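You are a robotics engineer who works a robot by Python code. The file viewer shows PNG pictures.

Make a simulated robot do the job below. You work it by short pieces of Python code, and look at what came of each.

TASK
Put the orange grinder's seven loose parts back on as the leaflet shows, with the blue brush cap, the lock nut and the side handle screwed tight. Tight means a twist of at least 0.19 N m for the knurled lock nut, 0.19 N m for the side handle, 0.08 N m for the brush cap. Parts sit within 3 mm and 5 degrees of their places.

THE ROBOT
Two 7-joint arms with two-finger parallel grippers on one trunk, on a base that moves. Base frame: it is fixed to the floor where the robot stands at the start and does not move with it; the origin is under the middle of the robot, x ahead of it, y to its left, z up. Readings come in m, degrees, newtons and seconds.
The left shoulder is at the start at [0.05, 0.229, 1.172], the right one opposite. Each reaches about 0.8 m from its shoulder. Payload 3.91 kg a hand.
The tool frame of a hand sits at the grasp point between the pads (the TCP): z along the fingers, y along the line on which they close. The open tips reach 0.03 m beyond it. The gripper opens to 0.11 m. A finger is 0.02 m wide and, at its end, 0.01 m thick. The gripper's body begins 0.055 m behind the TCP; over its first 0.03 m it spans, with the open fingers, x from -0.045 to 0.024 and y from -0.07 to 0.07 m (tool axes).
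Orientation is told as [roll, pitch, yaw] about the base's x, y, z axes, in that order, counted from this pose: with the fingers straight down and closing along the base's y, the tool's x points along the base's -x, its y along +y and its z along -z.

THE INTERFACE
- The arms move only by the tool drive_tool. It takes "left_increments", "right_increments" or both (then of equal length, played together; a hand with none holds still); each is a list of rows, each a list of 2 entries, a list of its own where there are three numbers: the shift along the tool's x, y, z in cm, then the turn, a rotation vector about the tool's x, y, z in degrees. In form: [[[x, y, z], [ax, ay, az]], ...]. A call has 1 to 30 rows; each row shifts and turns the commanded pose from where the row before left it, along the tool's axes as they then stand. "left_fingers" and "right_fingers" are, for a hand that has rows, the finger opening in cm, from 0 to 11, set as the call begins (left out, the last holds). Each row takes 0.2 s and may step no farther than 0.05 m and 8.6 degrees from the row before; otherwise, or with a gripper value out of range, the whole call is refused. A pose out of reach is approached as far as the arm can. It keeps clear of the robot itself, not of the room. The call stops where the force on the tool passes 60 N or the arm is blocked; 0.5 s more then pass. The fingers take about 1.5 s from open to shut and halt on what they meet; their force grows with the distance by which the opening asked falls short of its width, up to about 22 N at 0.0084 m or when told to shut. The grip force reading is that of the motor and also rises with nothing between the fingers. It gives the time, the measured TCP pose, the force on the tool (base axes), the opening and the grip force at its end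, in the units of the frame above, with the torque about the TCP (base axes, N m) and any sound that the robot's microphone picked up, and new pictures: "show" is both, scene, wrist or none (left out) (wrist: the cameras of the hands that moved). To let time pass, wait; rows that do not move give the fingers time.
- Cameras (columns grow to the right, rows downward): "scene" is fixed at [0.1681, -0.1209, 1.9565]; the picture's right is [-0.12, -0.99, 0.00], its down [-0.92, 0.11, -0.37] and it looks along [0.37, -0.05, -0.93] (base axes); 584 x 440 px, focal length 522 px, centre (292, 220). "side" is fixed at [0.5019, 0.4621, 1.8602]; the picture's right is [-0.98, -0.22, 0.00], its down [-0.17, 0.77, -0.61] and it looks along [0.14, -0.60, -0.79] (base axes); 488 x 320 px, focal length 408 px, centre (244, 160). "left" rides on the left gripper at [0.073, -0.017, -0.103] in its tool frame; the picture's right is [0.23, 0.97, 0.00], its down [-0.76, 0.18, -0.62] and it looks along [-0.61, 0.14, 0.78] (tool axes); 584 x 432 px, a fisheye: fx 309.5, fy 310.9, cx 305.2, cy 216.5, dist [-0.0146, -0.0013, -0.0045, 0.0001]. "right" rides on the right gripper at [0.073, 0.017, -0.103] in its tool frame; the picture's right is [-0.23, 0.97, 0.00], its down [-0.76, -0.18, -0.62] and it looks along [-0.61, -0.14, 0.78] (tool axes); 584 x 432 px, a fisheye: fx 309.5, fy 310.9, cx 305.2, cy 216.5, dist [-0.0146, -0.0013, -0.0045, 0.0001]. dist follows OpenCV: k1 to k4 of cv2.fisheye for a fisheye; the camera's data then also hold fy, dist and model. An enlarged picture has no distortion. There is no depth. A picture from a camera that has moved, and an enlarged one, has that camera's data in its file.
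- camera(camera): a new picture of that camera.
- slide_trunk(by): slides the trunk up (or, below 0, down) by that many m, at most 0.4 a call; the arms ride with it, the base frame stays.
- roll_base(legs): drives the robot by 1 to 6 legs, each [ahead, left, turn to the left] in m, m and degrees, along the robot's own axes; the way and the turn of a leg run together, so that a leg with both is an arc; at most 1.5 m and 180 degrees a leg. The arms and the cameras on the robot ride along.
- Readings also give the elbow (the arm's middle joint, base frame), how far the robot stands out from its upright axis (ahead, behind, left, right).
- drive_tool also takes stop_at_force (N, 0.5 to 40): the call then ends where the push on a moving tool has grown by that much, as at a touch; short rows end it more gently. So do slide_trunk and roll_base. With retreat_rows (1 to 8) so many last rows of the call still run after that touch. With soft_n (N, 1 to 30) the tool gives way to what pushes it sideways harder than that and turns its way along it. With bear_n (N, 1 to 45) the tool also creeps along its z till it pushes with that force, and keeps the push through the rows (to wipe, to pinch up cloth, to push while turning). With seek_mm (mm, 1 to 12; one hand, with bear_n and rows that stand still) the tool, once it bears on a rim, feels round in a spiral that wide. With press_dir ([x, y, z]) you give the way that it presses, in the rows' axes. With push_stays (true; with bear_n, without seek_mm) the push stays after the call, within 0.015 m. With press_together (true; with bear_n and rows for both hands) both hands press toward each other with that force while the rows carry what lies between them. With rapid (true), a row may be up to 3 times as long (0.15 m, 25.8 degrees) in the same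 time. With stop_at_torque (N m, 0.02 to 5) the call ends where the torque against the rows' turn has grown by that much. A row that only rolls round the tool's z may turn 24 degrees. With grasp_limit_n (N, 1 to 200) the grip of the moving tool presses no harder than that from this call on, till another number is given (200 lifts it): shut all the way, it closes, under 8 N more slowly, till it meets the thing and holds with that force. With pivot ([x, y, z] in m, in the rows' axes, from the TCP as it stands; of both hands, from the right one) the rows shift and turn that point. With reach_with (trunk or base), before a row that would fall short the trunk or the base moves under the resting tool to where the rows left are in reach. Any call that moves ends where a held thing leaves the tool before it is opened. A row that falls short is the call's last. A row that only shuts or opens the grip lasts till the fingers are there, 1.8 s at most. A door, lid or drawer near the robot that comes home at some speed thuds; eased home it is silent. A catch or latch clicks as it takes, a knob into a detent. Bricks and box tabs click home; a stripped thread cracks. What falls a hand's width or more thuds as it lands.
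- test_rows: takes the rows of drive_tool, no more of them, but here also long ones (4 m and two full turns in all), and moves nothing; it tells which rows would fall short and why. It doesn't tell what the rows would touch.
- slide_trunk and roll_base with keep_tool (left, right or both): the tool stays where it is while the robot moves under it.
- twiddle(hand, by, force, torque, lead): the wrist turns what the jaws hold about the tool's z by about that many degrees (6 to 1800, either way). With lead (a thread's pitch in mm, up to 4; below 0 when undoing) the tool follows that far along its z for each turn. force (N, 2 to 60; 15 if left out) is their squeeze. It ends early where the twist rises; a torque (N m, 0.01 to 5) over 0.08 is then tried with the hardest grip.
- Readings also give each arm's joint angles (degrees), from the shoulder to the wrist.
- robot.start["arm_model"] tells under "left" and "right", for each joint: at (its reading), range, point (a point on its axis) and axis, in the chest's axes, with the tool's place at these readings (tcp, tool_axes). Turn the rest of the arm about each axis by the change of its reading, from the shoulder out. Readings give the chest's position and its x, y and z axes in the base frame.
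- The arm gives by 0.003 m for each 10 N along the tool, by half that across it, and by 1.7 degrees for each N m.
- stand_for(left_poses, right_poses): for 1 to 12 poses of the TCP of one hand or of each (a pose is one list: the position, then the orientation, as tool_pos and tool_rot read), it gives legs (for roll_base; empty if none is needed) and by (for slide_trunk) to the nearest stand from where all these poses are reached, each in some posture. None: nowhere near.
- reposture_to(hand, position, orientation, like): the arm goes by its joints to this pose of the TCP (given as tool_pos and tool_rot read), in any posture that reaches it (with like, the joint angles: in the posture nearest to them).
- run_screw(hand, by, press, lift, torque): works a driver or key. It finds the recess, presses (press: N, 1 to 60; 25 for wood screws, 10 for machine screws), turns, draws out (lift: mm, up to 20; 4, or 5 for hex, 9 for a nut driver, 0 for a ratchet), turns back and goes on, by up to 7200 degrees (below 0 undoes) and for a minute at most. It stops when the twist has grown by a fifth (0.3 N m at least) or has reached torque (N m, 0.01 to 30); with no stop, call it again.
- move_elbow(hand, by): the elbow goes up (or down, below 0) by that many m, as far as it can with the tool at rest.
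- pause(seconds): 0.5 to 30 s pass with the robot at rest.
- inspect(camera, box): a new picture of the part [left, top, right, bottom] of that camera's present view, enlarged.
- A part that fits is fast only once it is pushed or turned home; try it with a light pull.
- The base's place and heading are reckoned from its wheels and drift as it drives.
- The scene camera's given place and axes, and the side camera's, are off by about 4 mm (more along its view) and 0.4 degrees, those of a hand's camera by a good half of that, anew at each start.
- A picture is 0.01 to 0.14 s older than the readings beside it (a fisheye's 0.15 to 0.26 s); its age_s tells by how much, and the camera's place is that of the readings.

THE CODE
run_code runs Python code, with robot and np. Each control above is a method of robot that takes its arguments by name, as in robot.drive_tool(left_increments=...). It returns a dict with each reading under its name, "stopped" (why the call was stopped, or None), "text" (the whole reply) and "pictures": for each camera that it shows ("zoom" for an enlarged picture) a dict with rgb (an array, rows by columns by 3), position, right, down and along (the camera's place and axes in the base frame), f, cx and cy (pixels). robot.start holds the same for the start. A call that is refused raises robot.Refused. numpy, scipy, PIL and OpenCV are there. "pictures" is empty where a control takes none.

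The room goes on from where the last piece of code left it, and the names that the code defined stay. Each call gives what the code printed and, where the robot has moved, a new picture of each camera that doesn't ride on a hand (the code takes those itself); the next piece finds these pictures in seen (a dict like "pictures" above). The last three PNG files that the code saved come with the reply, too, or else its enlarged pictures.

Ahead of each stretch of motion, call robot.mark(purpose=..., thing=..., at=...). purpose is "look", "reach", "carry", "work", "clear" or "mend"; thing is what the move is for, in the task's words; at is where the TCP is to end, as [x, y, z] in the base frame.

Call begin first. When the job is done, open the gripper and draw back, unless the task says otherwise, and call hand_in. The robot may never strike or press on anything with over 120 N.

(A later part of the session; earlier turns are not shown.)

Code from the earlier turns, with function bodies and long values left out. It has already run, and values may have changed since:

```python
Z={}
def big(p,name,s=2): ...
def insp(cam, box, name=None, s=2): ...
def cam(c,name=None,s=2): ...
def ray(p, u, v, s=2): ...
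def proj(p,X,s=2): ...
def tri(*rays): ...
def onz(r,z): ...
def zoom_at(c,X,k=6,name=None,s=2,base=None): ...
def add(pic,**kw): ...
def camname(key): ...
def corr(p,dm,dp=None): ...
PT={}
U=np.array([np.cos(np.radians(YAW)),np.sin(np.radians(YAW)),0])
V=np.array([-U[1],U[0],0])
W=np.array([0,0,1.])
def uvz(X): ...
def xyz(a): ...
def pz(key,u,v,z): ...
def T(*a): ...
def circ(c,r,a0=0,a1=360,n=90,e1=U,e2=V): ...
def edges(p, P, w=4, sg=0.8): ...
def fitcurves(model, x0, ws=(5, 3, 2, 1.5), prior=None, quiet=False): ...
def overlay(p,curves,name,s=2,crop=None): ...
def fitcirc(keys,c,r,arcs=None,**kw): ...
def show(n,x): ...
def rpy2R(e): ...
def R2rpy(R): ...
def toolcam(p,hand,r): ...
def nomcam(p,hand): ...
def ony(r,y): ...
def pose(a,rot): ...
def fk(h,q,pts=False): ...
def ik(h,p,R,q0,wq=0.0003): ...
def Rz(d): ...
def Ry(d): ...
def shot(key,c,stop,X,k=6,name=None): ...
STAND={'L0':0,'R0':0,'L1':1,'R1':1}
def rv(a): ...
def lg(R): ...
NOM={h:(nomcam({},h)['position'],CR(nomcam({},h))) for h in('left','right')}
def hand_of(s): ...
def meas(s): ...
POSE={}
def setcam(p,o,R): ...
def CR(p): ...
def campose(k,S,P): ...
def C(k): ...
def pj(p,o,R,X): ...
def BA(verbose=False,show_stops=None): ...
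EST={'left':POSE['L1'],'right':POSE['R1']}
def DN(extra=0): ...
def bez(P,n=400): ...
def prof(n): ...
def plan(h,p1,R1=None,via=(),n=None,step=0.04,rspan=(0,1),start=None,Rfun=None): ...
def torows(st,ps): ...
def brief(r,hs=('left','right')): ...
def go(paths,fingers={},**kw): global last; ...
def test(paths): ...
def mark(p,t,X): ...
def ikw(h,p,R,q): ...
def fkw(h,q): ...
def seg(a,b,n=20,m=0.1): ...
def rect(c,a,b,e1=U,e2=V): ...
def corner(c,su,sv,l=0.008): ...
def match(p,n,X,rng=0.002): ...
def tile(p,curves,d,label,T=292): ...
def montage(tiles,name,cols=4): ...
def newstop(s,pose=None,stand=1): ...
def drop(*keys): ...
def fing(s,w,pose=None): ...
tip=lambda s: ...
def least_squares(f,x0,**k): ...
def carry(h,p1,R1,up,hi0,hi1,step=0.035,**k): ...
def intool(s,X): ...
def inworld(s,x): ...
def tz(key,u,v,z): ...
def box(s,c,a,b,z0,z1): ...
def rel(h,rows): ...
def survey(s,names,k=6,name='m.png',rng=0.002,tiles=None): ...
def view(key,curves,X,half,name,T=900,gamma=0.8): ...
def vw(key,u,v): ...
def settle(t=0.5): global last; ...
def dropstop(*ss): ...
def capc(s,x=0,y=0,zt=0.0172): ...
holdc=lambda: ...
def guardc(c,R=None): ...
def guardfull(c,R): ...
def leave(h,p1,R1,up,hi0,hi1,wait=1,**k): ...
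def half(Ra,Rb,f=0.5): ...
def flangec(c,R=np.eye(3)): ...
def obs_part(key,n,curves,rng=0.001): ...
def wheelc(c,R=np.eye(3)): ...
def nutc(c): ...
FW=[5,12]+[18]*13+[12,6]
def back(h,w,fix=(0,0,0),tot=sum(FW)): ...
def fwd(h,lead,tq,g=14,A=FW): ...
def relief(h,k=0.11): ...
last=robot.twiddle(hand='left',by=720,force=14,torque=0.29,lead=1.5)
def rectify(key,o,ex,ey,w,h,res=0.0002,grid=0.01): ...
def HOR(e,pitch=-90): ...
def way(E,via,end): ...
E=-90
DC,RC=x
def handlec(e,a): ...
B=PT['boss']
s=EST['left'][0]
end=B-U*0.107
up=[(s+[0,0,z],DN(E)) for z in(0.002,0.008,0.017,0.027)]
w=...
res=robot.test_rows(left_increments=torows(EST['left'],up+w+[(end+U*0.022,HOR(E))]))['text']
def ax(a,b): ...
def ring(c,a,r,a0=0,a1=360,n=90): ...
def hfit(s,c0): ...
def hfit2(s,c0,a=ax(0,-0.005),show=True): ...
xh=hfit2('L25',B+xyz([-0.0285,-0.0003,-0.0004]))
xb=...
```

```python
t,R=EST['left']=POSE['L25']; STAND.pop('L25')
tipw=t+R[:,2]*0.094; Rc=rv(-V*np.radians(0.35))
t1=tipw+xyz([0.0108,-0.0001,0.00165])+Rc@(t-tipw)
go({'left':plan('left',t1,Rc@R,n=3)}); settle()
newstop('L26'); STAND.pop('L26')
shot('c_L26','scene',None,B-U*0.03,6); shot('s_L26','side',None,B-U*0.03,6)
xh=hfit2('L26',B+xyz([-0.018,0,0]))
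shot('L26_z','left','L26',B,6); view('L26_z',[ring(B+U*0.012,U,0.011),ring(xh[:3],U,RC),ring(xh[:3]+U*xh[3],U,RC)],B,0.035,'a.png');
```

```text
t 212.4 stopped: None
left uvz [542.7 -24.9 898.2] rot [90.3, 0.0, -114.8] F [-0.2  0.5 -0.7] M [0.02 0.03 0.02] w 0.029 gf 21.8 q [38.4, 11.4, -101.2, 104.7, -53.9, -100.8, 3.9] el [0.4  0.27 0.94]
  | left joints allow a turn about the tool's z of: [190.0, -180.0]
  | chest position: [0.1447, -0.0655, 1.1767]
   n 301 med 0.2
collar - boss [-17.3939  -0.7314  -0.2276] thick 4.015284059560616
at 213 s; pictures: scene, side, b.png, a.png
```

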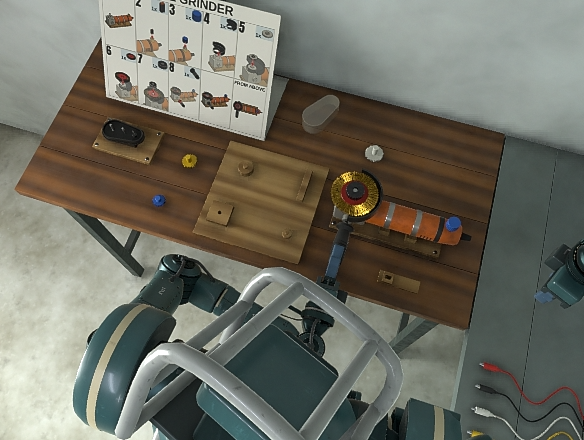

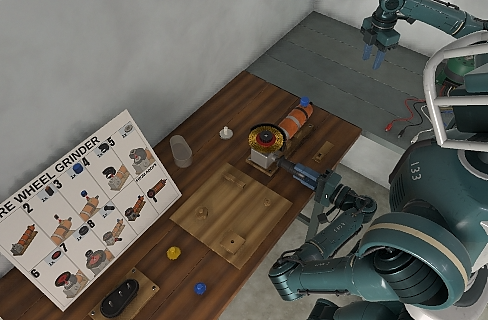

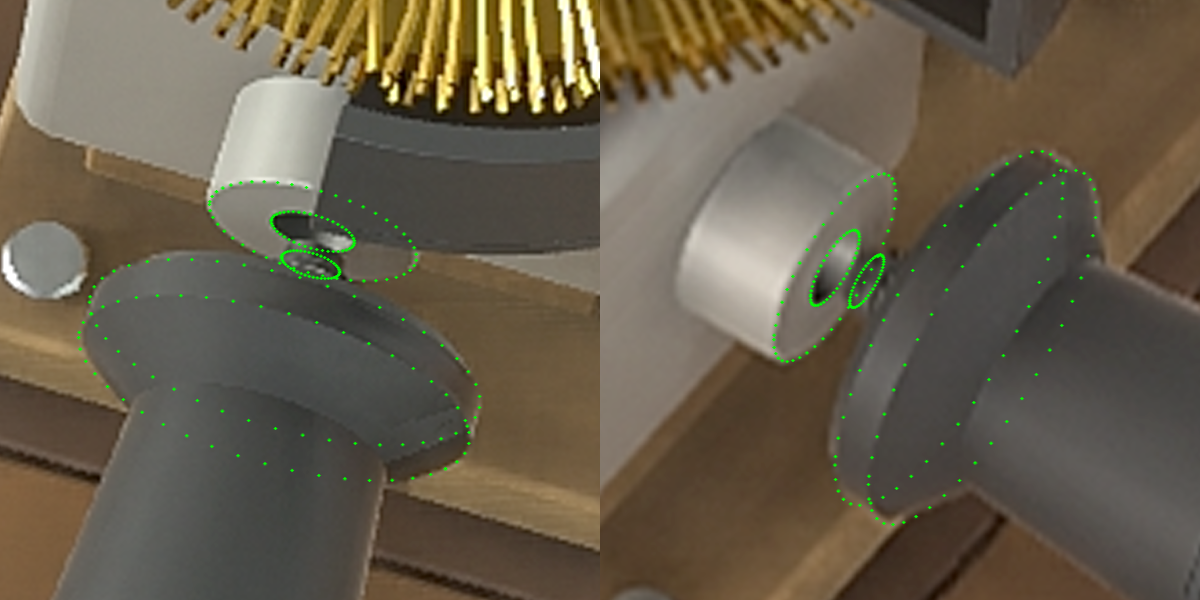

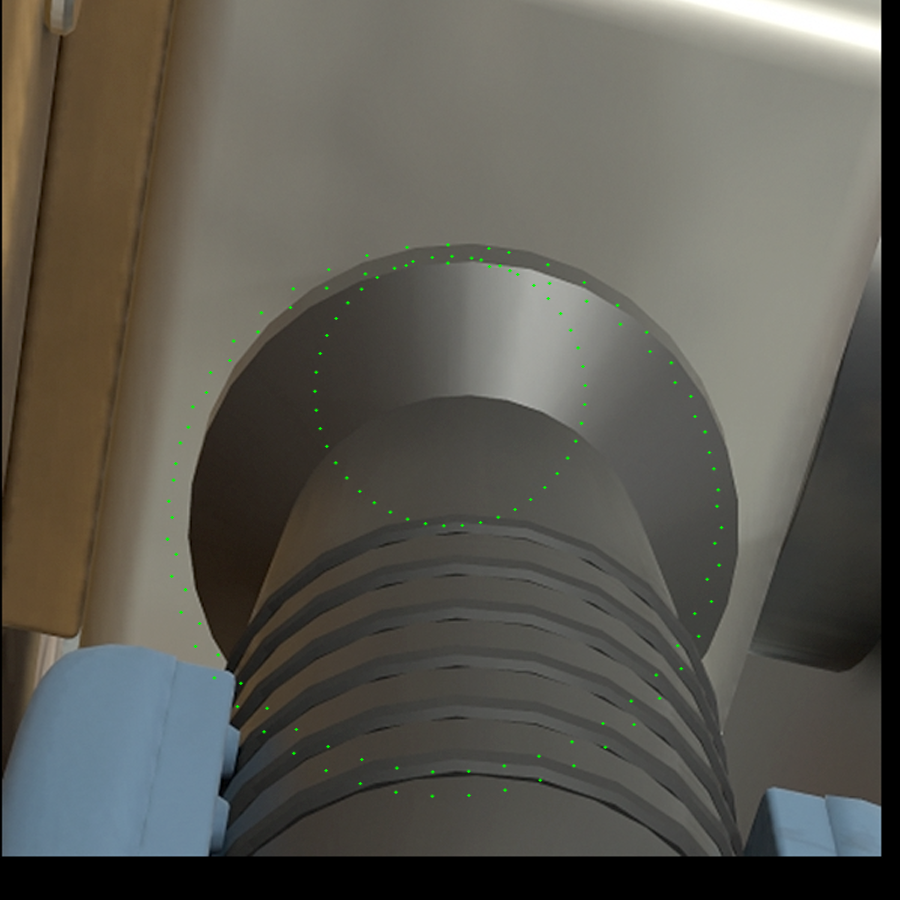

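```python
B=PT['boss']
shot('c_t','scene',None,B-U*0.05,3,'a.png'); shot('s_t','side',None,B-U*0.05,3,'b.png')
z=cam('left'); 
from PIL import Image
Image.fromarray(z['rgb']).resize((1168,864),Image.LANCZOS).save('c.png')
print(uvz(EST['left'][0])*1000, np.array([uvz(EST['left'][1][:,i]) for i in range(3)]).round(4))
```

```text
[541.4252 -23.4859 898.6574] [[ 0.0019  1.     -0.0004]
 [-0.0033  0.0004  1.    ]
 [ 1.     -0.0019  0.0033]]
at 213 s; pictures: a.png, b.png, c.png
```

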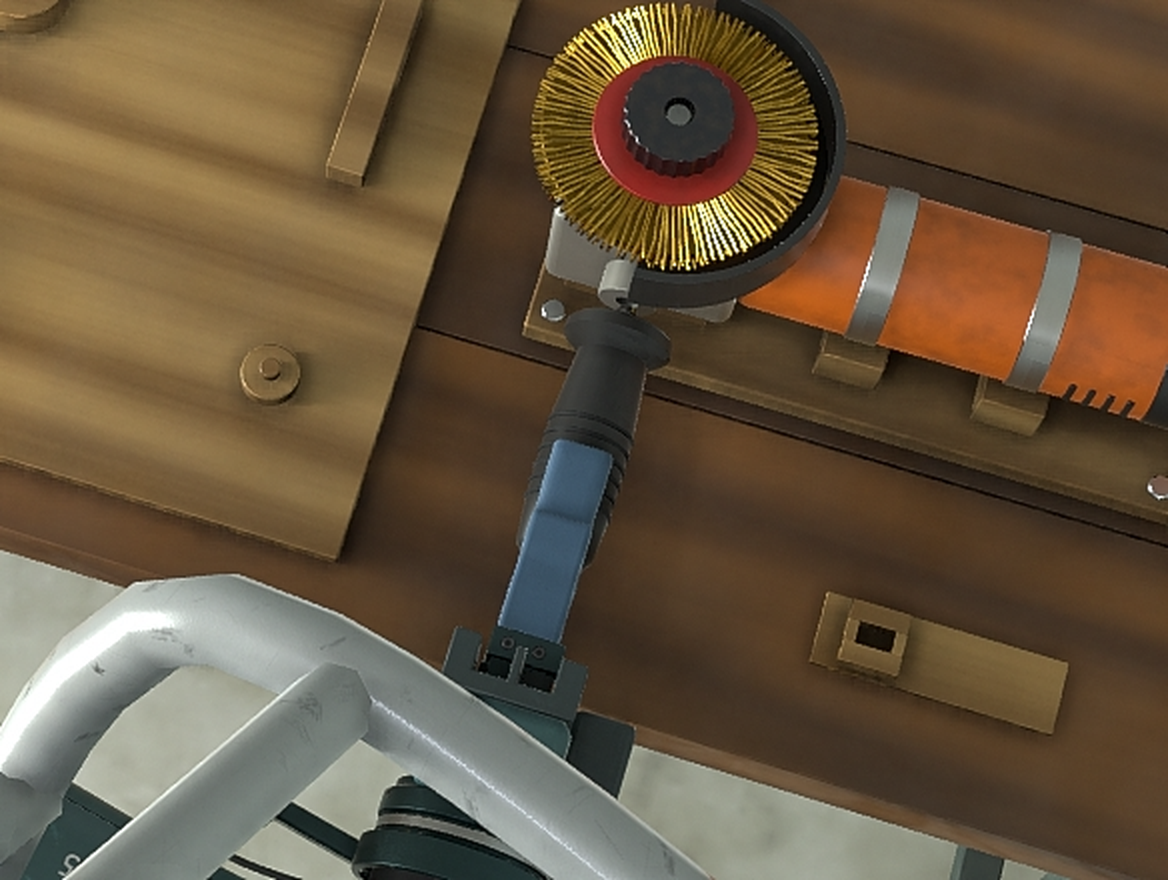

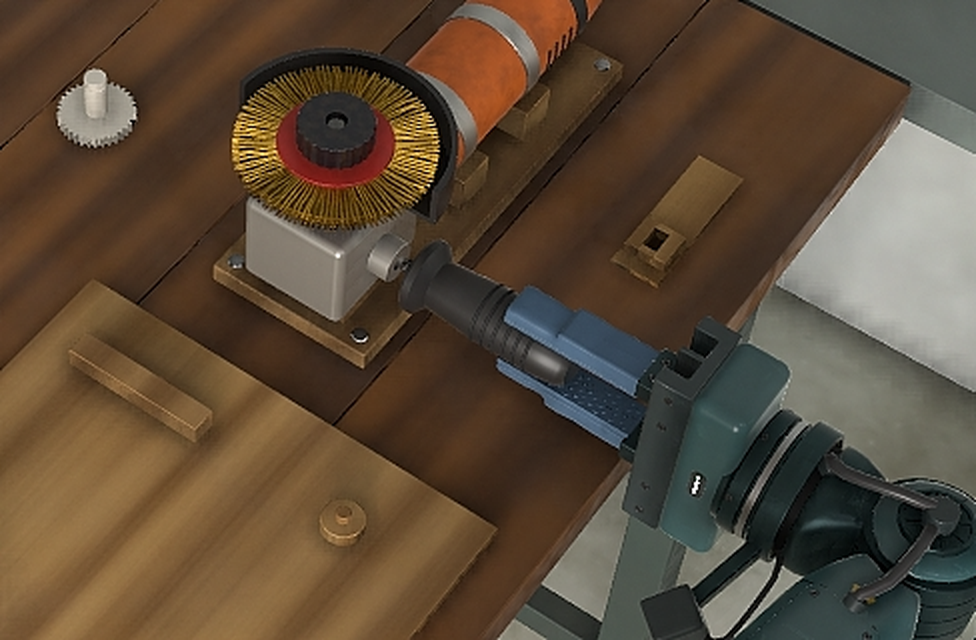

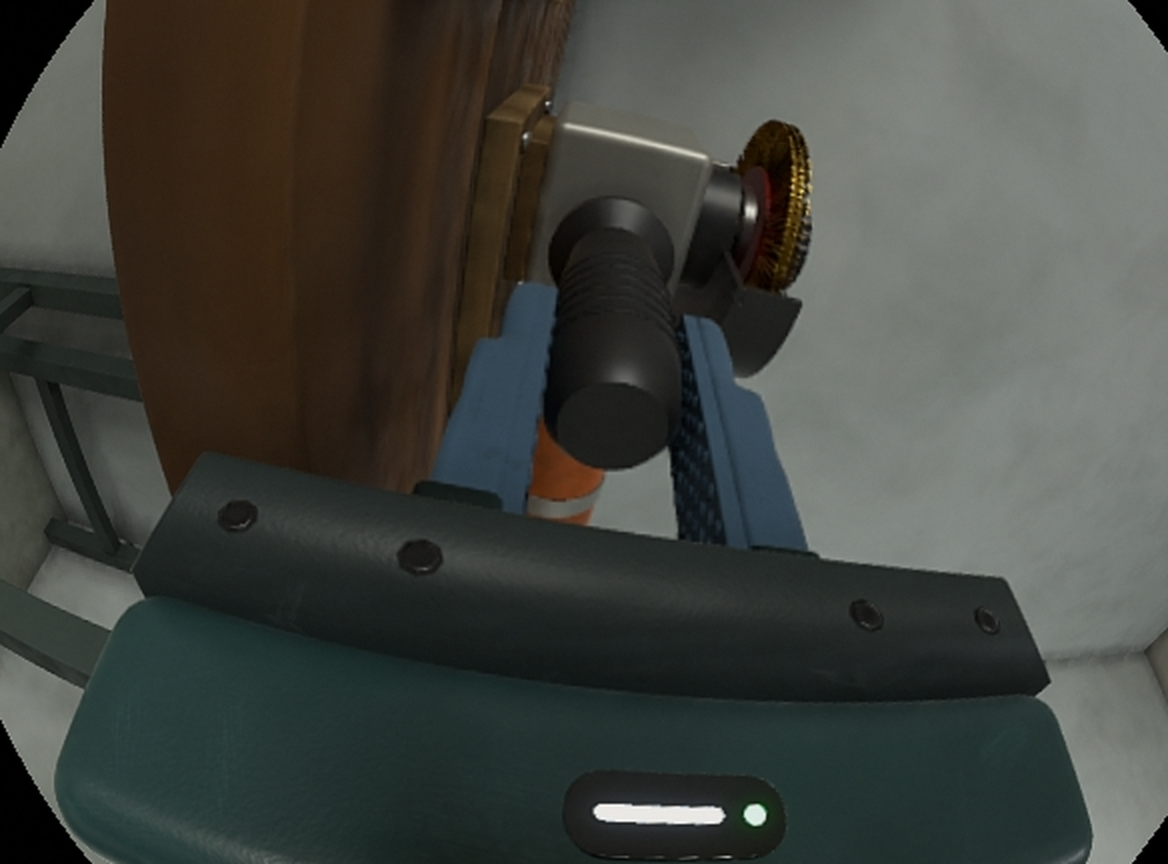

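```python
rows=[(0.5,0.2,0.5),(0.2,0.05,0.8)]+[(0,0,1.2)]*4+[(0,0,1.0)]*4
ps=rel('left',rows)
mark('carry','side handle',ps[-1][0])
go({'left':ps},stop_at_force=4)
print(uvz(ps[-1][0])*1000)
settle(); brief(last,('left',))
s='L27'
shot('c_'+s,'scene',None,B-U*0.03,6); shot('s_'+s,'side',None,B-U*0.03,6)
du=uvz(last['left_tool_pos'])[0]-0.5425
x=hfit2(s,B+xyz([-0.0174+du,0,0]))
```

```text
t 215.3 stopped: stopped in row 9 (left hand): the force on the tool changed by as much as was asked; the commanded pose now lies on the row's line, as far along as the tool got
left uvz [547.3 -23.3 897.3] rot [90.2, 0.1, -114.9] F [ 0.  -0.8 -0.5] M [-0.03  0.07 -0.02] w 0.0289 gf 21.7 q [35.8, 12.1, -97.8, 104.3, -56.0, -97.4, 2.5] el [0.39 0.27 0.93]
  | left joints allow a turn about the tool's z of: [190.0, -180.0]
  | chest position: [0.1435, -0.0663, 1.1775]
  | stopped in row 9 (left hand): the force on the tool changed by as much as was asked; the commanded pose now lies on the row's line, as far along as the tool got
[551.5256 -22.8054 898.9405]
t 215.8 stopped: None
left uvz [547.3 -23.3 897.4] rot [90.1, 0.1, -114.9] F [ 0.3 -0.1 -2.9] M [-0.   -0.01 -0.03] w 0.0289 gf 21.8 q [35.8, 12.1, -97.8, 104.4, -55.9, -97.5, 2.4] el [0.39 0.27 0.93]
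  | chest position: [0.1436, -0.0663, 1.1774]
   n 197 med 0.21
collar - boss [-11.3834   0.3486   0.4296] thick 2.605789297895706
at 216 s; pictures: scene, side, b.png
```

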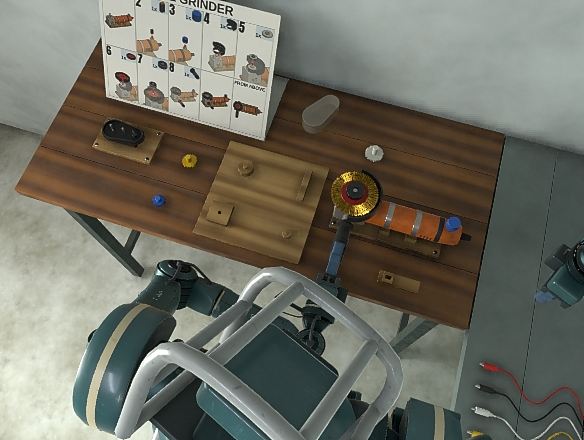

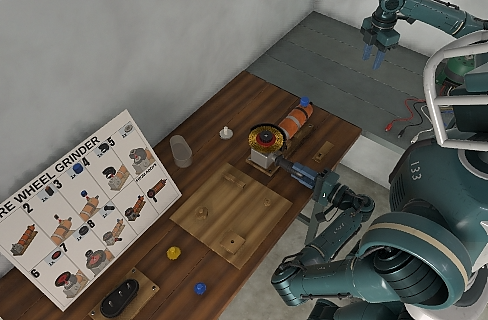

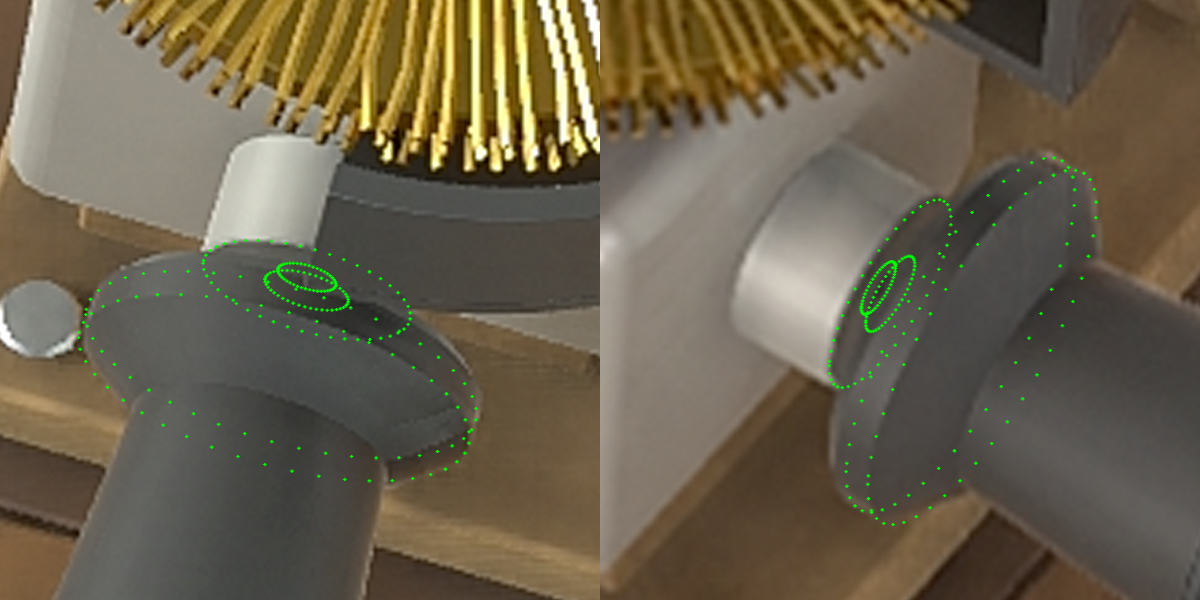

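```python
for g in (-0.0125,-0.012,-0.011):
    x=hfit2(s,B+xyz([g,0,0]),show=False)
x=hfit2(s,B+xyz([-0.012,0,0]))
z=cam('left'); Image.fromarray(z['rgb']).resize((1168,864),Image.LANCZOS).save('c.png')
ims=[view(k,[],B-U*0.005,0.03,None,600) for k in('c_L26','s_L26','c_L27','s_L27')]
ims=[Image.fromarray((255*(np.asarray(i)/255.)**0.7).astype(np.uint8)) for i in ims]
montage(ims,'a.png',2)
print(last['left_mean force'], uvz(last['left_mean force']))
```

```text
n 194 med 0.2
collar - boss [-11.3775   0.347    0.4086] thick 2.6552491608152904
   n 279 med 0.16
collar - boss [-11.3313   0.2372   0.2941] thick 4.0453116498072035
   n 279 med 0.18
collar - boss [-11.338    0.2553   0.2964] thick 4.051869112237513
   n 279 med 0.16
collar - boss [-11.3313   0.2372   0.2941] thick 4.0453116498072035
Traceback (most recent call last):
  File "code85", line 7, in <module>
    montage(ims,'a.png',2)
    ~~~~~~~^^^^^^^^^^^^^^^
  File "code26", line 32, in montage
    T=tiles[0].shape[0]; tiles=tiles+[np.zeros_like(tiles[0])]*(-len(tiles)%cols)
      ^^^^^^^^^^^^^^
AttributeError: 'Image' object has no attribute 'shape'. Did you mean: 'save'?
at 216 s; pictures: b.png, c.png
```

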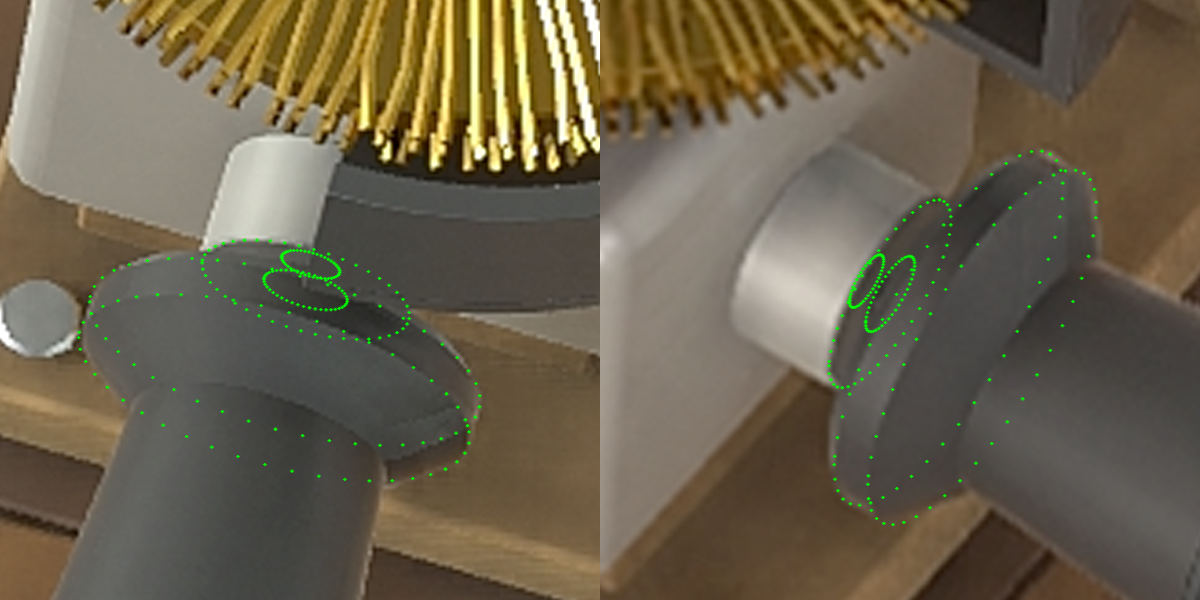

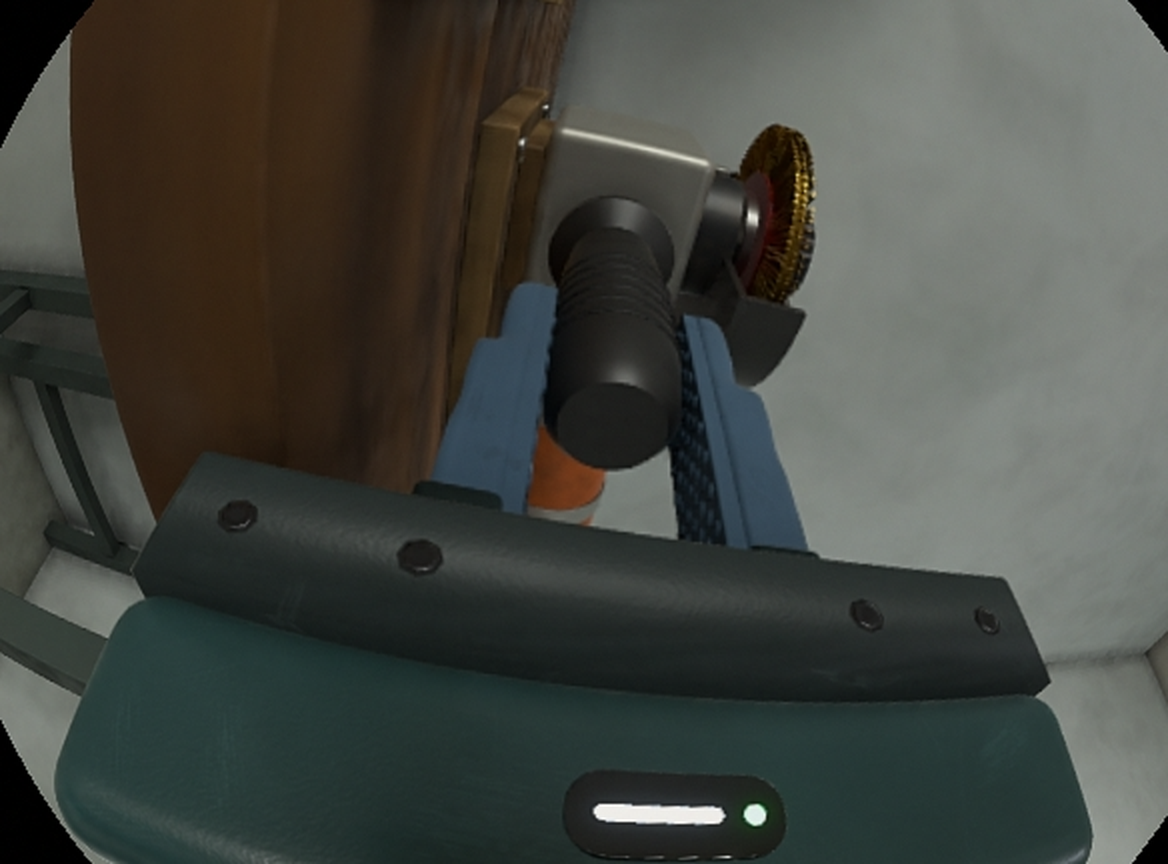

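```python
print(uvz(last['left_mean force']))
EST['left']=(np.array(last['left_tool_pos']),EST['left'][1])
A=[4,9]+[14]*10+[10,5]
ps=rel('left',[(0,0,0)]*3+[(0,0,0,0,0,a) for a in A])
test({'left':ps})
mark('work','side handle',ps[-1][0]+U*0.002)
go({'left':ps},bear_n=4,stop_at_torque=0.12)
settle(); brief(last,('left',)); print('mean F',uvz(last['left_mean force']))
s='L28'
shot('c_'+s,'scene',None,B-U*0.03,6); shot('s_'+s,'side',None,B-U*0.03,6)
for g in (-0.011,-0.010,-0.009):
    x=hfit2(s,B+xyz([g,0,0]))
shot('s_t','side',None,B-U*0.07,3,'a.png')
```

```text
[-0.2998 -0.545  -1.43  ]
every row is in reach
t 219.6 stopped: None
left uvz [548.4 -24.4 896.7] rot [-89.9, 12.2, 65.1] F [-3.3 -1.  -4.1] M [-0.03  0.21  0.05] w 0.029 gf 21.3 q [61.2, 2.7, -123.2, 104.5, -28.2, -116.0, -143.9] el [0.47 0.23 1.02]
  | left joints allow a turn about the tool's z of: [20.0, -340.0]
  | chest position: [0.1432, -0.0662, 1.1774]
t 220.1 stopped: None
left uvz [548.4 -24.4 896.6] rot [-89.9, 12.1, 65.2] F [-4.1 -1.4 -3.2] M [-0.05  0.27 -0.16] w 0.0289 gf 22.1 q [59.5, 3.8, -121.5, 104.4, -30.6, -115.0, -146.0] el [0.47 0.23 1.01]
  | chest position: [0.1433, -0.0663, 1.1779]
mean F [-4.2022 -0.6984 -3.39  ]
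   n 277 med 0.2
collar - boss [-10.5663   0.1917  -0.2092] thick 4.026368236561107
   n 276 med 0.19
collar - boss [-10.5647   0.1866  -0.2038] thick 4.0240384181429105
   n 278 med 0.15
collar - boss [-10.5581   0.2037  -0.2298] thick 4.026162640567039
at 220 s; pictures: scene, side, b.png, a.png
```

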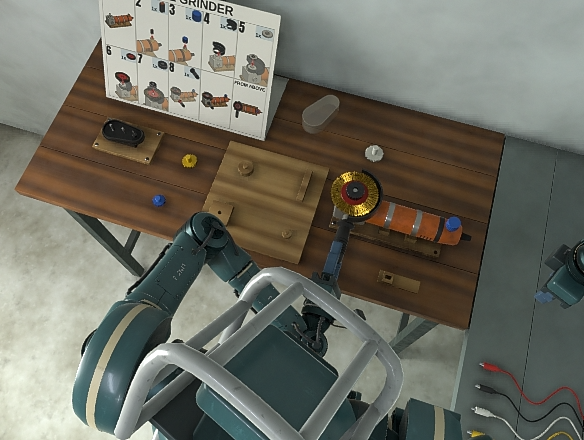

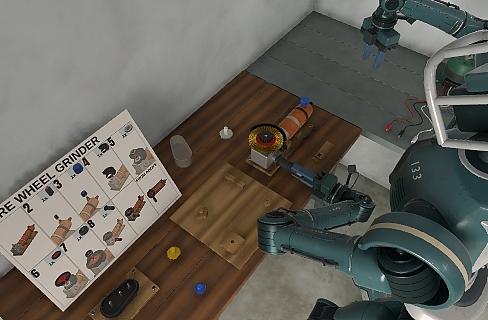

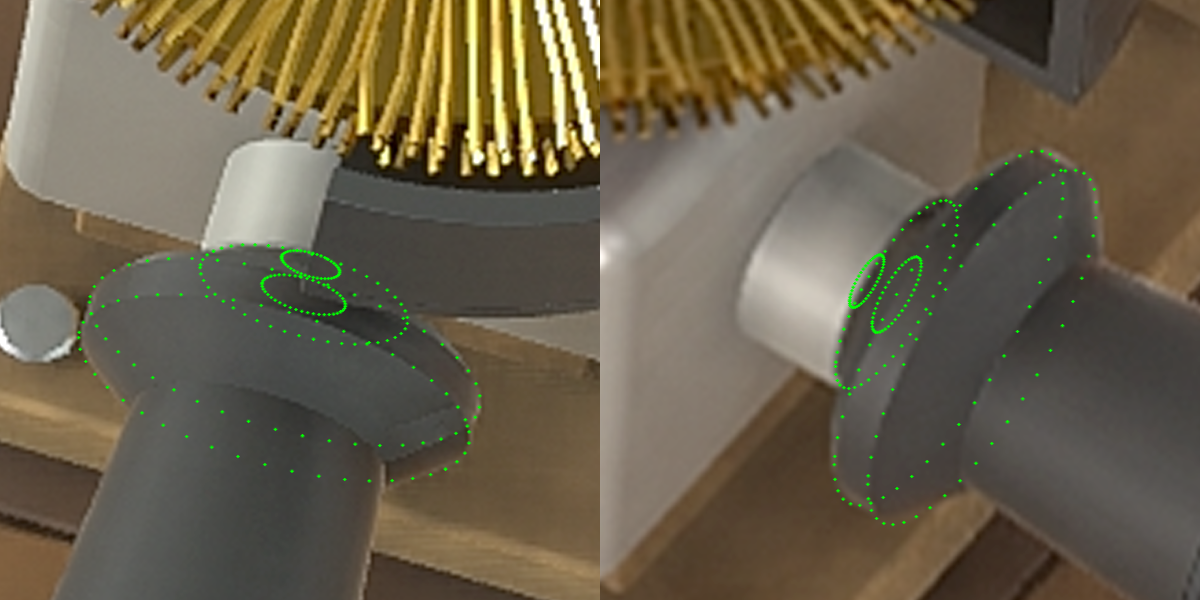

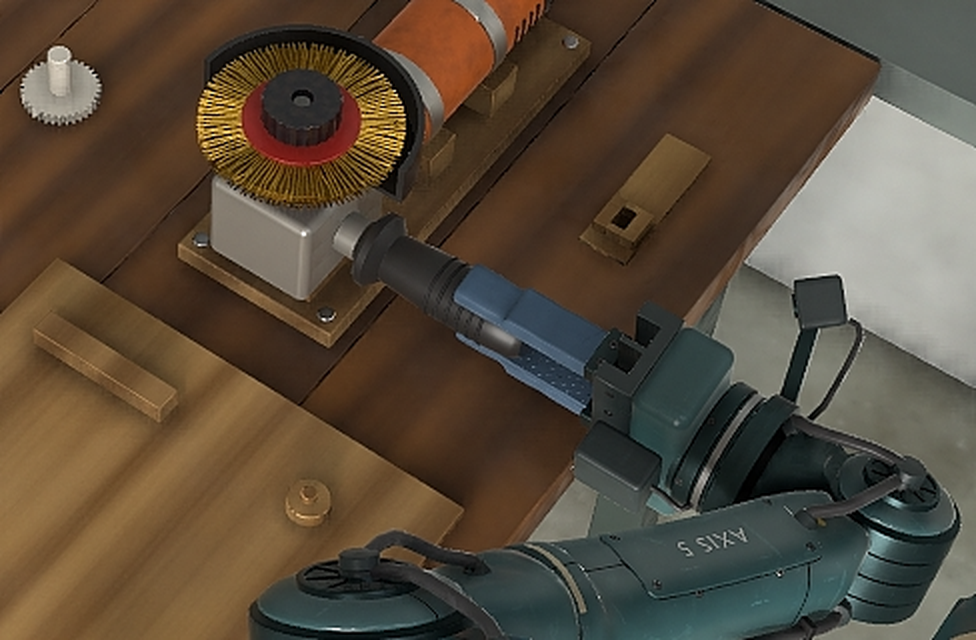

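```python
R=EST['left'][1]
EST['left']=(np.array(last['left_tool_pos']),R)
d=R.T@(-0.15*V-0.3*W)
ps=rel('left',[(d[0],d[1],-0.8),(0,0,-0.8),(0,0,-0.7),(0,0,0),(0,0,0),(0,0,0)])
mark('work','side handle',ps[-1][0])
go({'left':ps})
print('mean F',uvz(last['left_mean force']))
s='L29'
shot('c_'+s,'scene',None,B-U*0.03,6); shot('s_'+s,'side',None,B-U*0.03,6)
for g in (-0.012,-0.011,-0.0105):
    x=hfit2(s,B+xyz([g,0,0]))
```

```text
t 221.4 stopped: None
left uvz [548.4 -24.4 896.5] rot [-90.1, 12.0, 65.0] F [-0.2  0.8  0.8] M [ 0.01  0.37 -0.08] w 0.0289 gf 22.1 q [56.1, 5.7, -118.2, 104.3, -35.3, -112.8, -149.7] el [0.46 0.24 1.  ]
  | left joints allow a turn about the tool's z of: [20.0, -340.0]
  | chest position: [0.1434, -0.0662, 1.1779]
mean F [-0.333   0.0781  0.88  ]
   n 184 med 0.19
collar - boss [-10.5798   0.1775  -0.2447] thick 2.7501410840593654
   n 273 med 0.17
collar - boss [-10.6202   0.174   -0.1451] thick 4.0259321696960315
   n 274 med 0.16
collar - boss [-10.6201   0.1725  -0.1409] thick 4.020627653100334
at 221 s; pictures: scene, side, b.png
```

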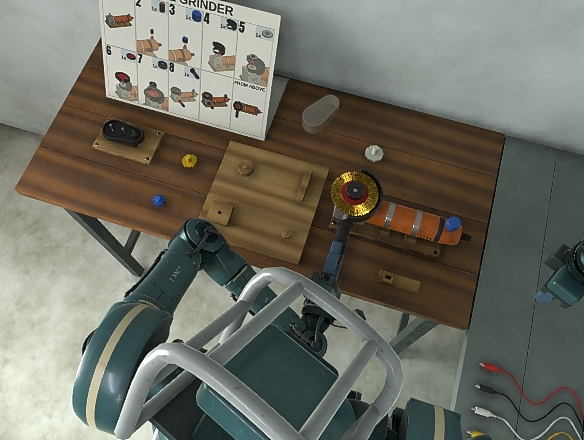

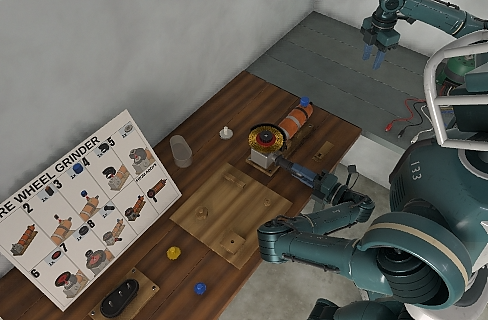

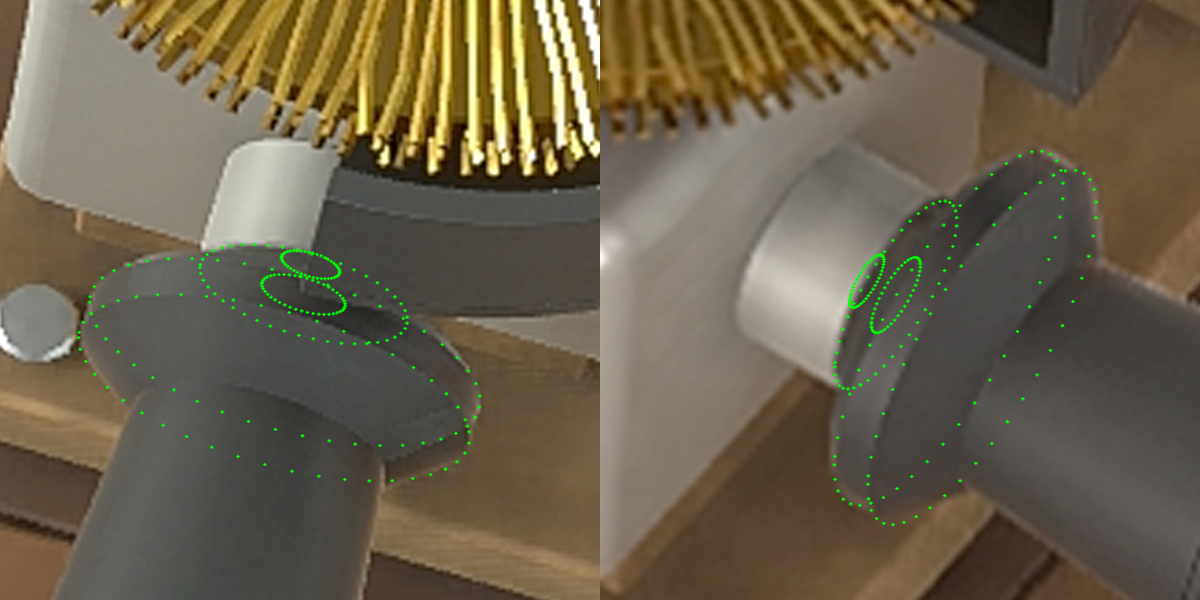

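```python
ps=rel('left',[(0,0,-1.0),(0,0,-0.9),(0,0,0),(0,0,0),(0,0,0)])
go({'left':ps})
print('mean F',uvz(last['left_mean force']))
s='L30'
shot('c_'+s,'scene',None,B-U*0.03,6); shot('s_'+s,'side',None,B-U*0.03,6)
for g in (-0.012,-0.011,-0.0105):
    x=hfit2(s,B+xyz([g,0,0]))
print(np.array([uvz(EST['left'][1][:,i]) for i in range(3)]).round(4))
```

```text
t 222.5 stopped: None
left uvz [548.3 -24.5 896.5] rot [-90.1, 12.0, 65.1] F [4.1 1.2 0.4] M [ 0.02  0.22 -0.07] w 0.0289 gf 22.0 q [53.5, 6.9, -115.6, 104.2, -38.4, -111.2, -152.2] el [0.45 0.25 0.99]
  | left joints allow a turn about the tool's z of: [20.0, -330.0]
  | chest position: [0.1443, -0.0665, 1.1779]
mean F [4.0786 1.5661 1.22  ]
   n 200 med 0.21
collar - boss [-10.737    0.1288   0.1367] thick 2.0321951502876745
   n 276 med 0.18
collar - boss [-10.641    0.1414  -0.1188] thick 4.028493903241911
   n 276 med 0.18
collar - boss [-10.6433   0.149   -0.1103] thick 4.025100581201852
[[-0.0026 -0.9781  0.2083]
 [ 0.0028 -0.2083 -0.9781]
 [ 1.     -0.0019  0.0033]]
at 223 s; pictures: scene, side, b.png
```

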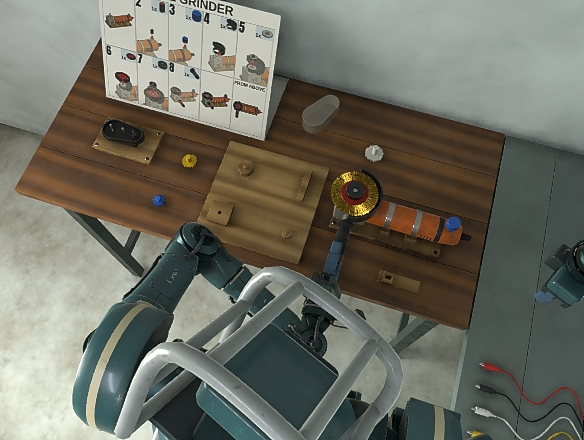

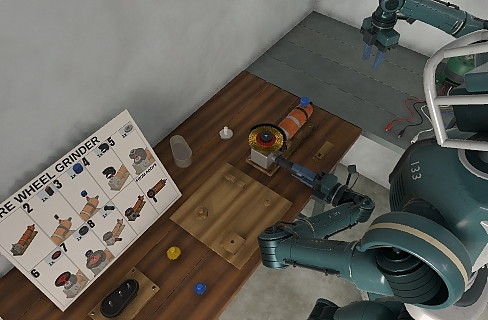

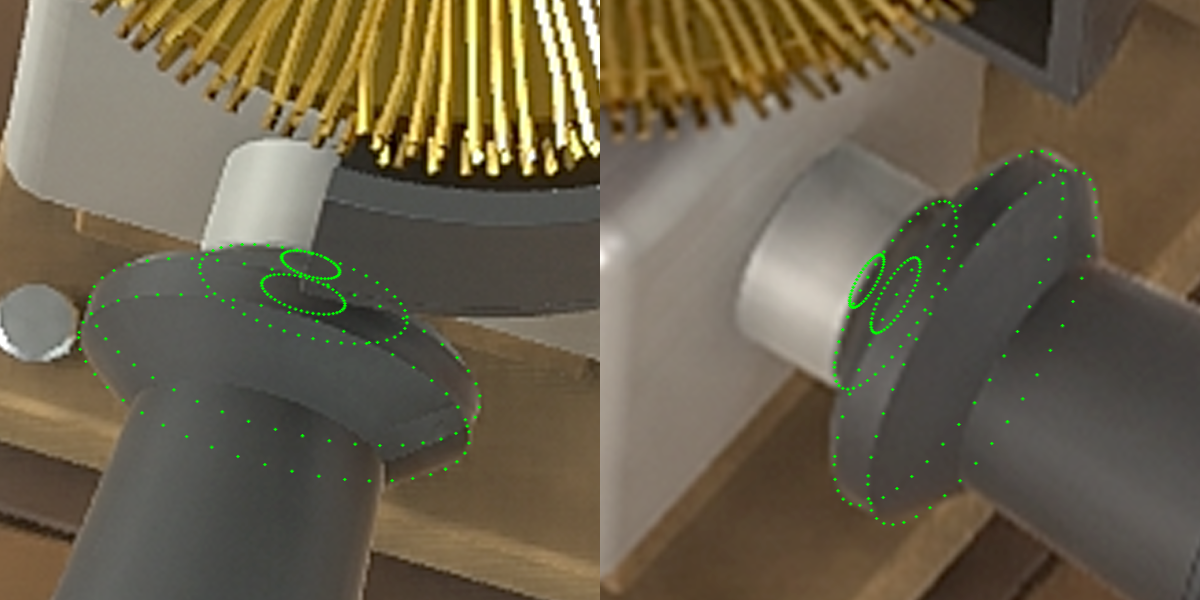

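```python
def backL(w,shift_uvw=(0,0,0),rot_uvw=(0,0,0),tot=269,dry=False):
    p,R=EST['left']
    n=int(np.ceil(tot/23))+2
    while (np.diff(np.r_[0,prof(n)])*tot).max()>23.8: n+=1
    R1=rv(np.radians(xyz(rot_uvw)))@R; p1=p+xyz(shift_uvw)/1000
    ps=[(p,R),(p1,R1)]+[(p1,R1@rv(np.radians([0,0,-tot*t]))) for t in prof(n)]
    if dry: test({'left':ps}); return ps
    return go({'left':ps},{'left':w})
print(xyz([1,0,0]),U)
ps=backL(4.0,(-0.5,0.2,0.1),(0,0.2,0),300,dry=True)
```

```text
[ 0.9087 -0.4175  0.    ] [ 0.9087 -0.4175  0.    ]
every row is in reach
at 223 s; pictures: scene, side
```

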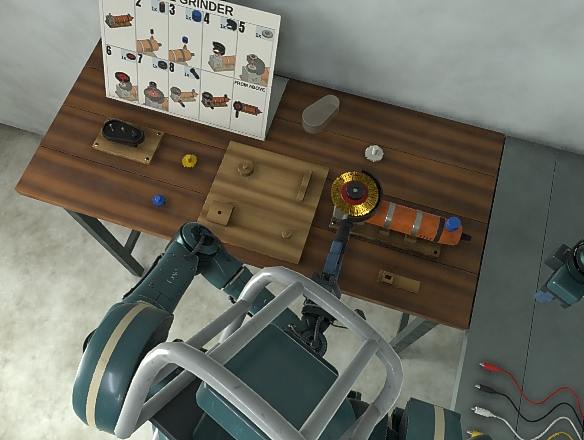

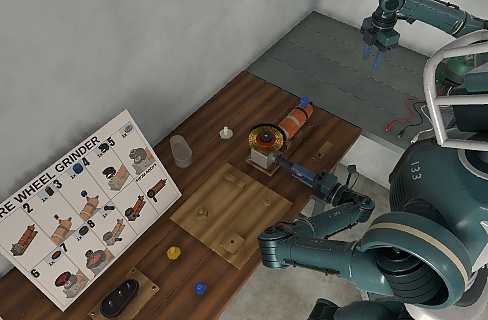

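```python
import cv2
K=np.array([[309.5,0,305.2],[0,310.9,216.5],[0,0,1]]); D=np.array([-0.0146,-0.0013,-0.0045,0.0001])
pc,Rc=NOM['left']
for nm,px,xx in [('finger base outer',(432,482),0.01),('finger base inner',(527,512),0.01),('step outer',(478,340),0.01),('carriage outer',(413,488),0.012),('R base outer',(804,548),0.01),('R base inner',(727,545),0.01),('R carriage',(818,555),0.012),('body corner L',(203,455),0.024),('body corner R',(1005,578),0.024)]:
    n=cv2.fisheye.undistortPoints(np.array([[[px[0]/2,px[1]/2]]],float),K,D)[0,0]
    d=Rc@np.r_[n,1]; t=(xx-pc[0])/d[0]; print(nm,((pc+t*d)*1000).round(1))
```

```text
finger base outer [ 10.  -28.4 -40.6]
finger base inner [ 10.  -14.3 -43. ]
step outer [ 10.  -28.5  -0.8]
carriage outer [ 12.  -30.4 -44.4]
R base outer [ 10.   28.9 -41.9]
R base inner [ 10.   15.4 -43.4]
R carriage [ 12.   29.6 -44.9]
body corner L [ 24.  -53.7 -57.7]
body corner R [ 24.   54.  -57.1]
at 223 s; pictures: none, as the robot has not moved
```

```python
mark('work','side handle',EST['left'][0]+U*0.002)
backL(4.0,(-0.5,0.2,0.1),(0,0.2,0),300)
if last['stopped'] is None:
    fwd('left',1.25,0.14)
    settle(); brief(last,('left',)); print('mean F',uvz(last['left_mean force']))
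s='L31'
shot('c_'+s,'scene',None,B-U*0.03,6); shot('s_'+s,'side',None,B-U*0.03,6)
for g in (-0.0103,-0.0097):
    x=hfit2(s,B+xyz([g,0,0]))
```

```text
t 227.6 stopped: None
left uvz [546.4 -23.4 898.7] rot [-90.5, -48.0, 65.7] F [ 0.7 -0.7  0.2] M [0. 0. 0.] w 0.0395 gf 0.0 q [10.7, 10.2, -73.0, 104.5, -75.0, -74.8, 124.3] el [0.27 0.26 0.88]
  | left joints allow a turn about the tool's z of: [320.0, 0.0]
  | chest position: [0.1442, -0.0664, 1.1776]
t 232.7 stopped: None
left uvz [546.5 -23.6 897.1] rot [-89.5, 42.8, 65.3] F [-1.9 -0.3  0. ] M [-0.07  0.18 -0.19] w 0.028 gf 12.9 q [39.8, 11.6, -102.1, 104.7, -52.1, -101.0, -132.1] el [0.4  0.27 0.94]
  | left joints allow a turn about the tool's z of: [50.0, -250.0]
  | chest position: [0.1439, -0.0664, 1.1776]
t 233.2 stopped: None
left uvz [546.5 -23.6 897.1] rot [-89.5, 42.9, 65.4] F [-2.4 -0.1  0. ] M [ 0.    0.21 -0.19] w 0.028 gf 13.1 q [39.8, 11.6, -102.0, 104.7, -52.0, -101.0, -132.1] el [0.4  0.27 0.94]
  | chest position: [0.1439, -0.0664, 1.1776]
mean F [-1.9372 -0.2629  0.12  ]
   n 267 med 0.19
collar - boss [-9.6771  0.1905 -0.0514] thick 3.9785745401198183
   n 269 med 0.19
collar - boss [-9.6754  0.197  -0.0546] thick 3.9822091347383357
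at 233 s; pictures: scene, side, b.png
```

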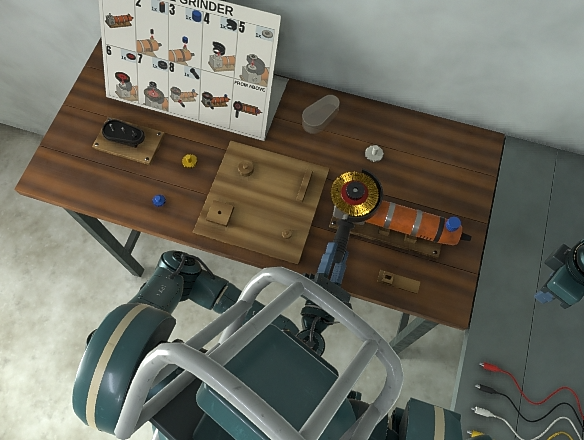

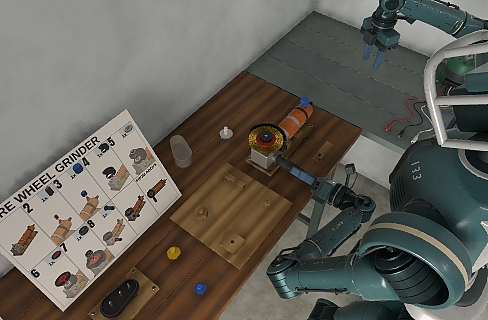

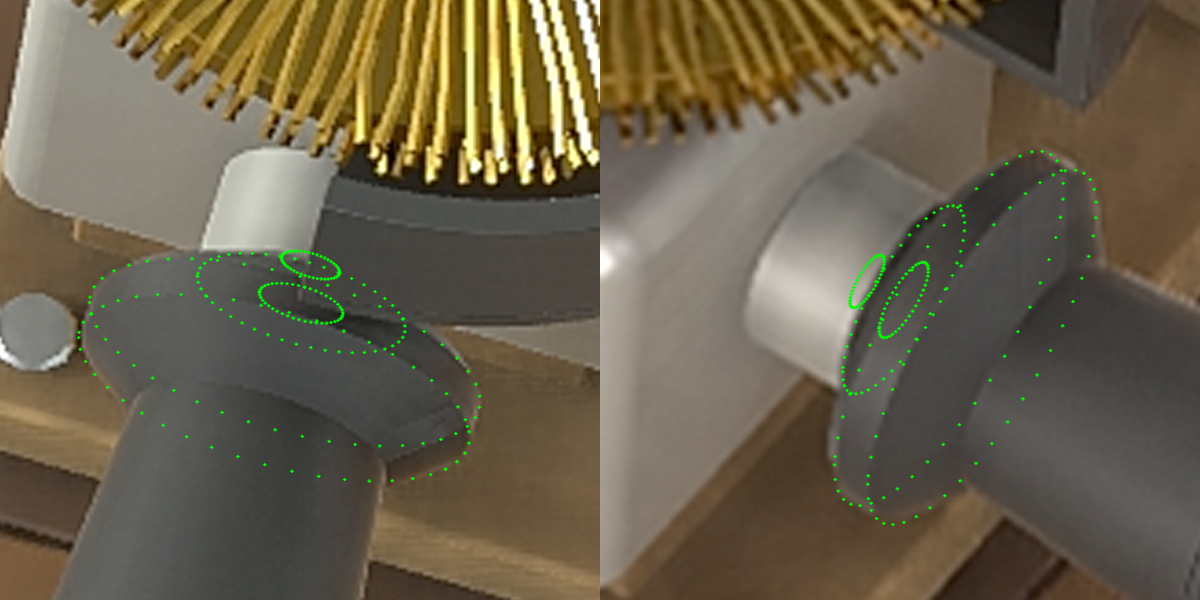

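```python
gap=-0.00968
def stroke(i,tot=269,A=FW):
    global gap
    backL(4.0,(-0.7,0,0),(0,0,0),tot)
    if last['stopped'] is not None: return False
    fwd('left',1.25,0.14,A=A)
    st=last['stopped']
    s='L%d'%i
    shot('c_'+s,'scene',None,B-U*0.03,6); shot('s_'+s,'side',None,B-U*0.03,6)
    x=hfit2(s,B+xyz([gap+0.0009,0.0002,0])); gap=uvz(x[:3]-B)[0]
    return st is None and np.linalg.norm(last['left_wrist_force'])<12
ok=stroke(32,257)
if ok: ok=stroke(33)
if ok: ok=stroke(34)
print(ok,gap)
```

```text
t 237.0 stopped: None
left uvz [547.1 -24.  898.7] rot [-90.4, -59.7, 65.9] F [-0.4  0.2  0.2] M [-0.02  0.04  0.01] w 0.0394 gf 0.1 q [11.3, 10.2, -73.3, 104.2, -74.5, -75.3, 112.6] el [0.28 0.26 0.87]
  | left joints allow a turn about the tool's z of: [310.0, -10.0]
  | chest position: [0.144, -0.0664, 1.178]
t 242.1 stopped: None
left uvz [547.4 -24.1 897.6] rot [-90.1, 31.0, 65.0] F [0.1 0.3 1.3] M [-0.04  0.05 -0.04] w 0.0287 gf 12.3 q [41.3, 11.3, -103.5, 104.4, -51.1, -102.0, -143.0] el [0.41 0.27 0.95]
  | left joints allow a turn about the tool's z of: [40.0, -260.0]
  | chest position: [0.1439, -0.0664, 1.1779]
   n 263 med 0.2
collar - boss [-8.7431  0.1946 -0.0986] thick 4.005000294287235
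t 246.2 stopped: None
left uvz [546.8 -24.5 897.5] rot [-90.2, -59.8, 65.3] F [-0.7  0.5  0.4] M [ 0.02 -0.01 -0.04] w 0.0397 gf 0.2 q [11.1, 10.1, -73.1, 104.4, -74.4, -75.0, 112.2] el [0.28 0.26 0.88]
  | left joints allow a turn about the tool's z of: [310.0, -10.0]
  | chest position: [0.1438, -0.0665, 1.1778]
t 251.4 stopped: None
left uvz [547.4 -23.6 897.8] rot [-90.1, 31.2, 65.1] F [-0.6 -0.9  0.3] M [0.05 0.08 0.02] w 0.0287 gf 12.5 q [40.8, 11.4, -102.9, 104.5, -51.5, -101.7, -143.2] el [0.41 0.27 0.94]
  | left joints allow a turn about the tool's z of: [40.0, -260.0]
  | chest position: [0.1441, -0.0666, 1.1776]
   n 274 med 0.18
collar - boss [-7.7979  0.1221 -0.109 ] thick 4.031851570490482
t 256.0 stopped: None
left uvz [547.1 -23.8 898.3] rot [-90.6, -59.7, 65.8] F [-0.  -0.7 -0.3] M [0.03 0.01 0.01] w 0.0393 gf 0.1 q [10.7, 10.1, -72.8, 104.2, -74.9, -74.7, 112.4] el [0.28 0.26 0.88]
  | left joints allow a turn about the tool's z of: [310.0, -10.0]
  | chest position: [0.144, -0.0664, 1.1781]
t 261.1 stopped: None
left uvz [548.7 -23.7 897.7] rot [-90.0, 30.8, 65.1] F [-2.3 -1.   0.3] M [-0.08  0.01 -0.01] w 0.0289 gf 12.7 q [40.3, 11.4, -102.5, 104.3, -51.9, -101.2, -143.6] el [0.4  0.27 0.94]
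  | left joints allow a turn about the tool's z of: [40.0, -260.0]
  | chest position: [0.1452, -0.0666, 1.1792]
   n 267 med 0.19
collar - boss [-6.8681  0.1403 -0.0904] thick 4.059675382760043
True -0.006868120267252909
at 261 s; pictures: scene, side, b.png
```

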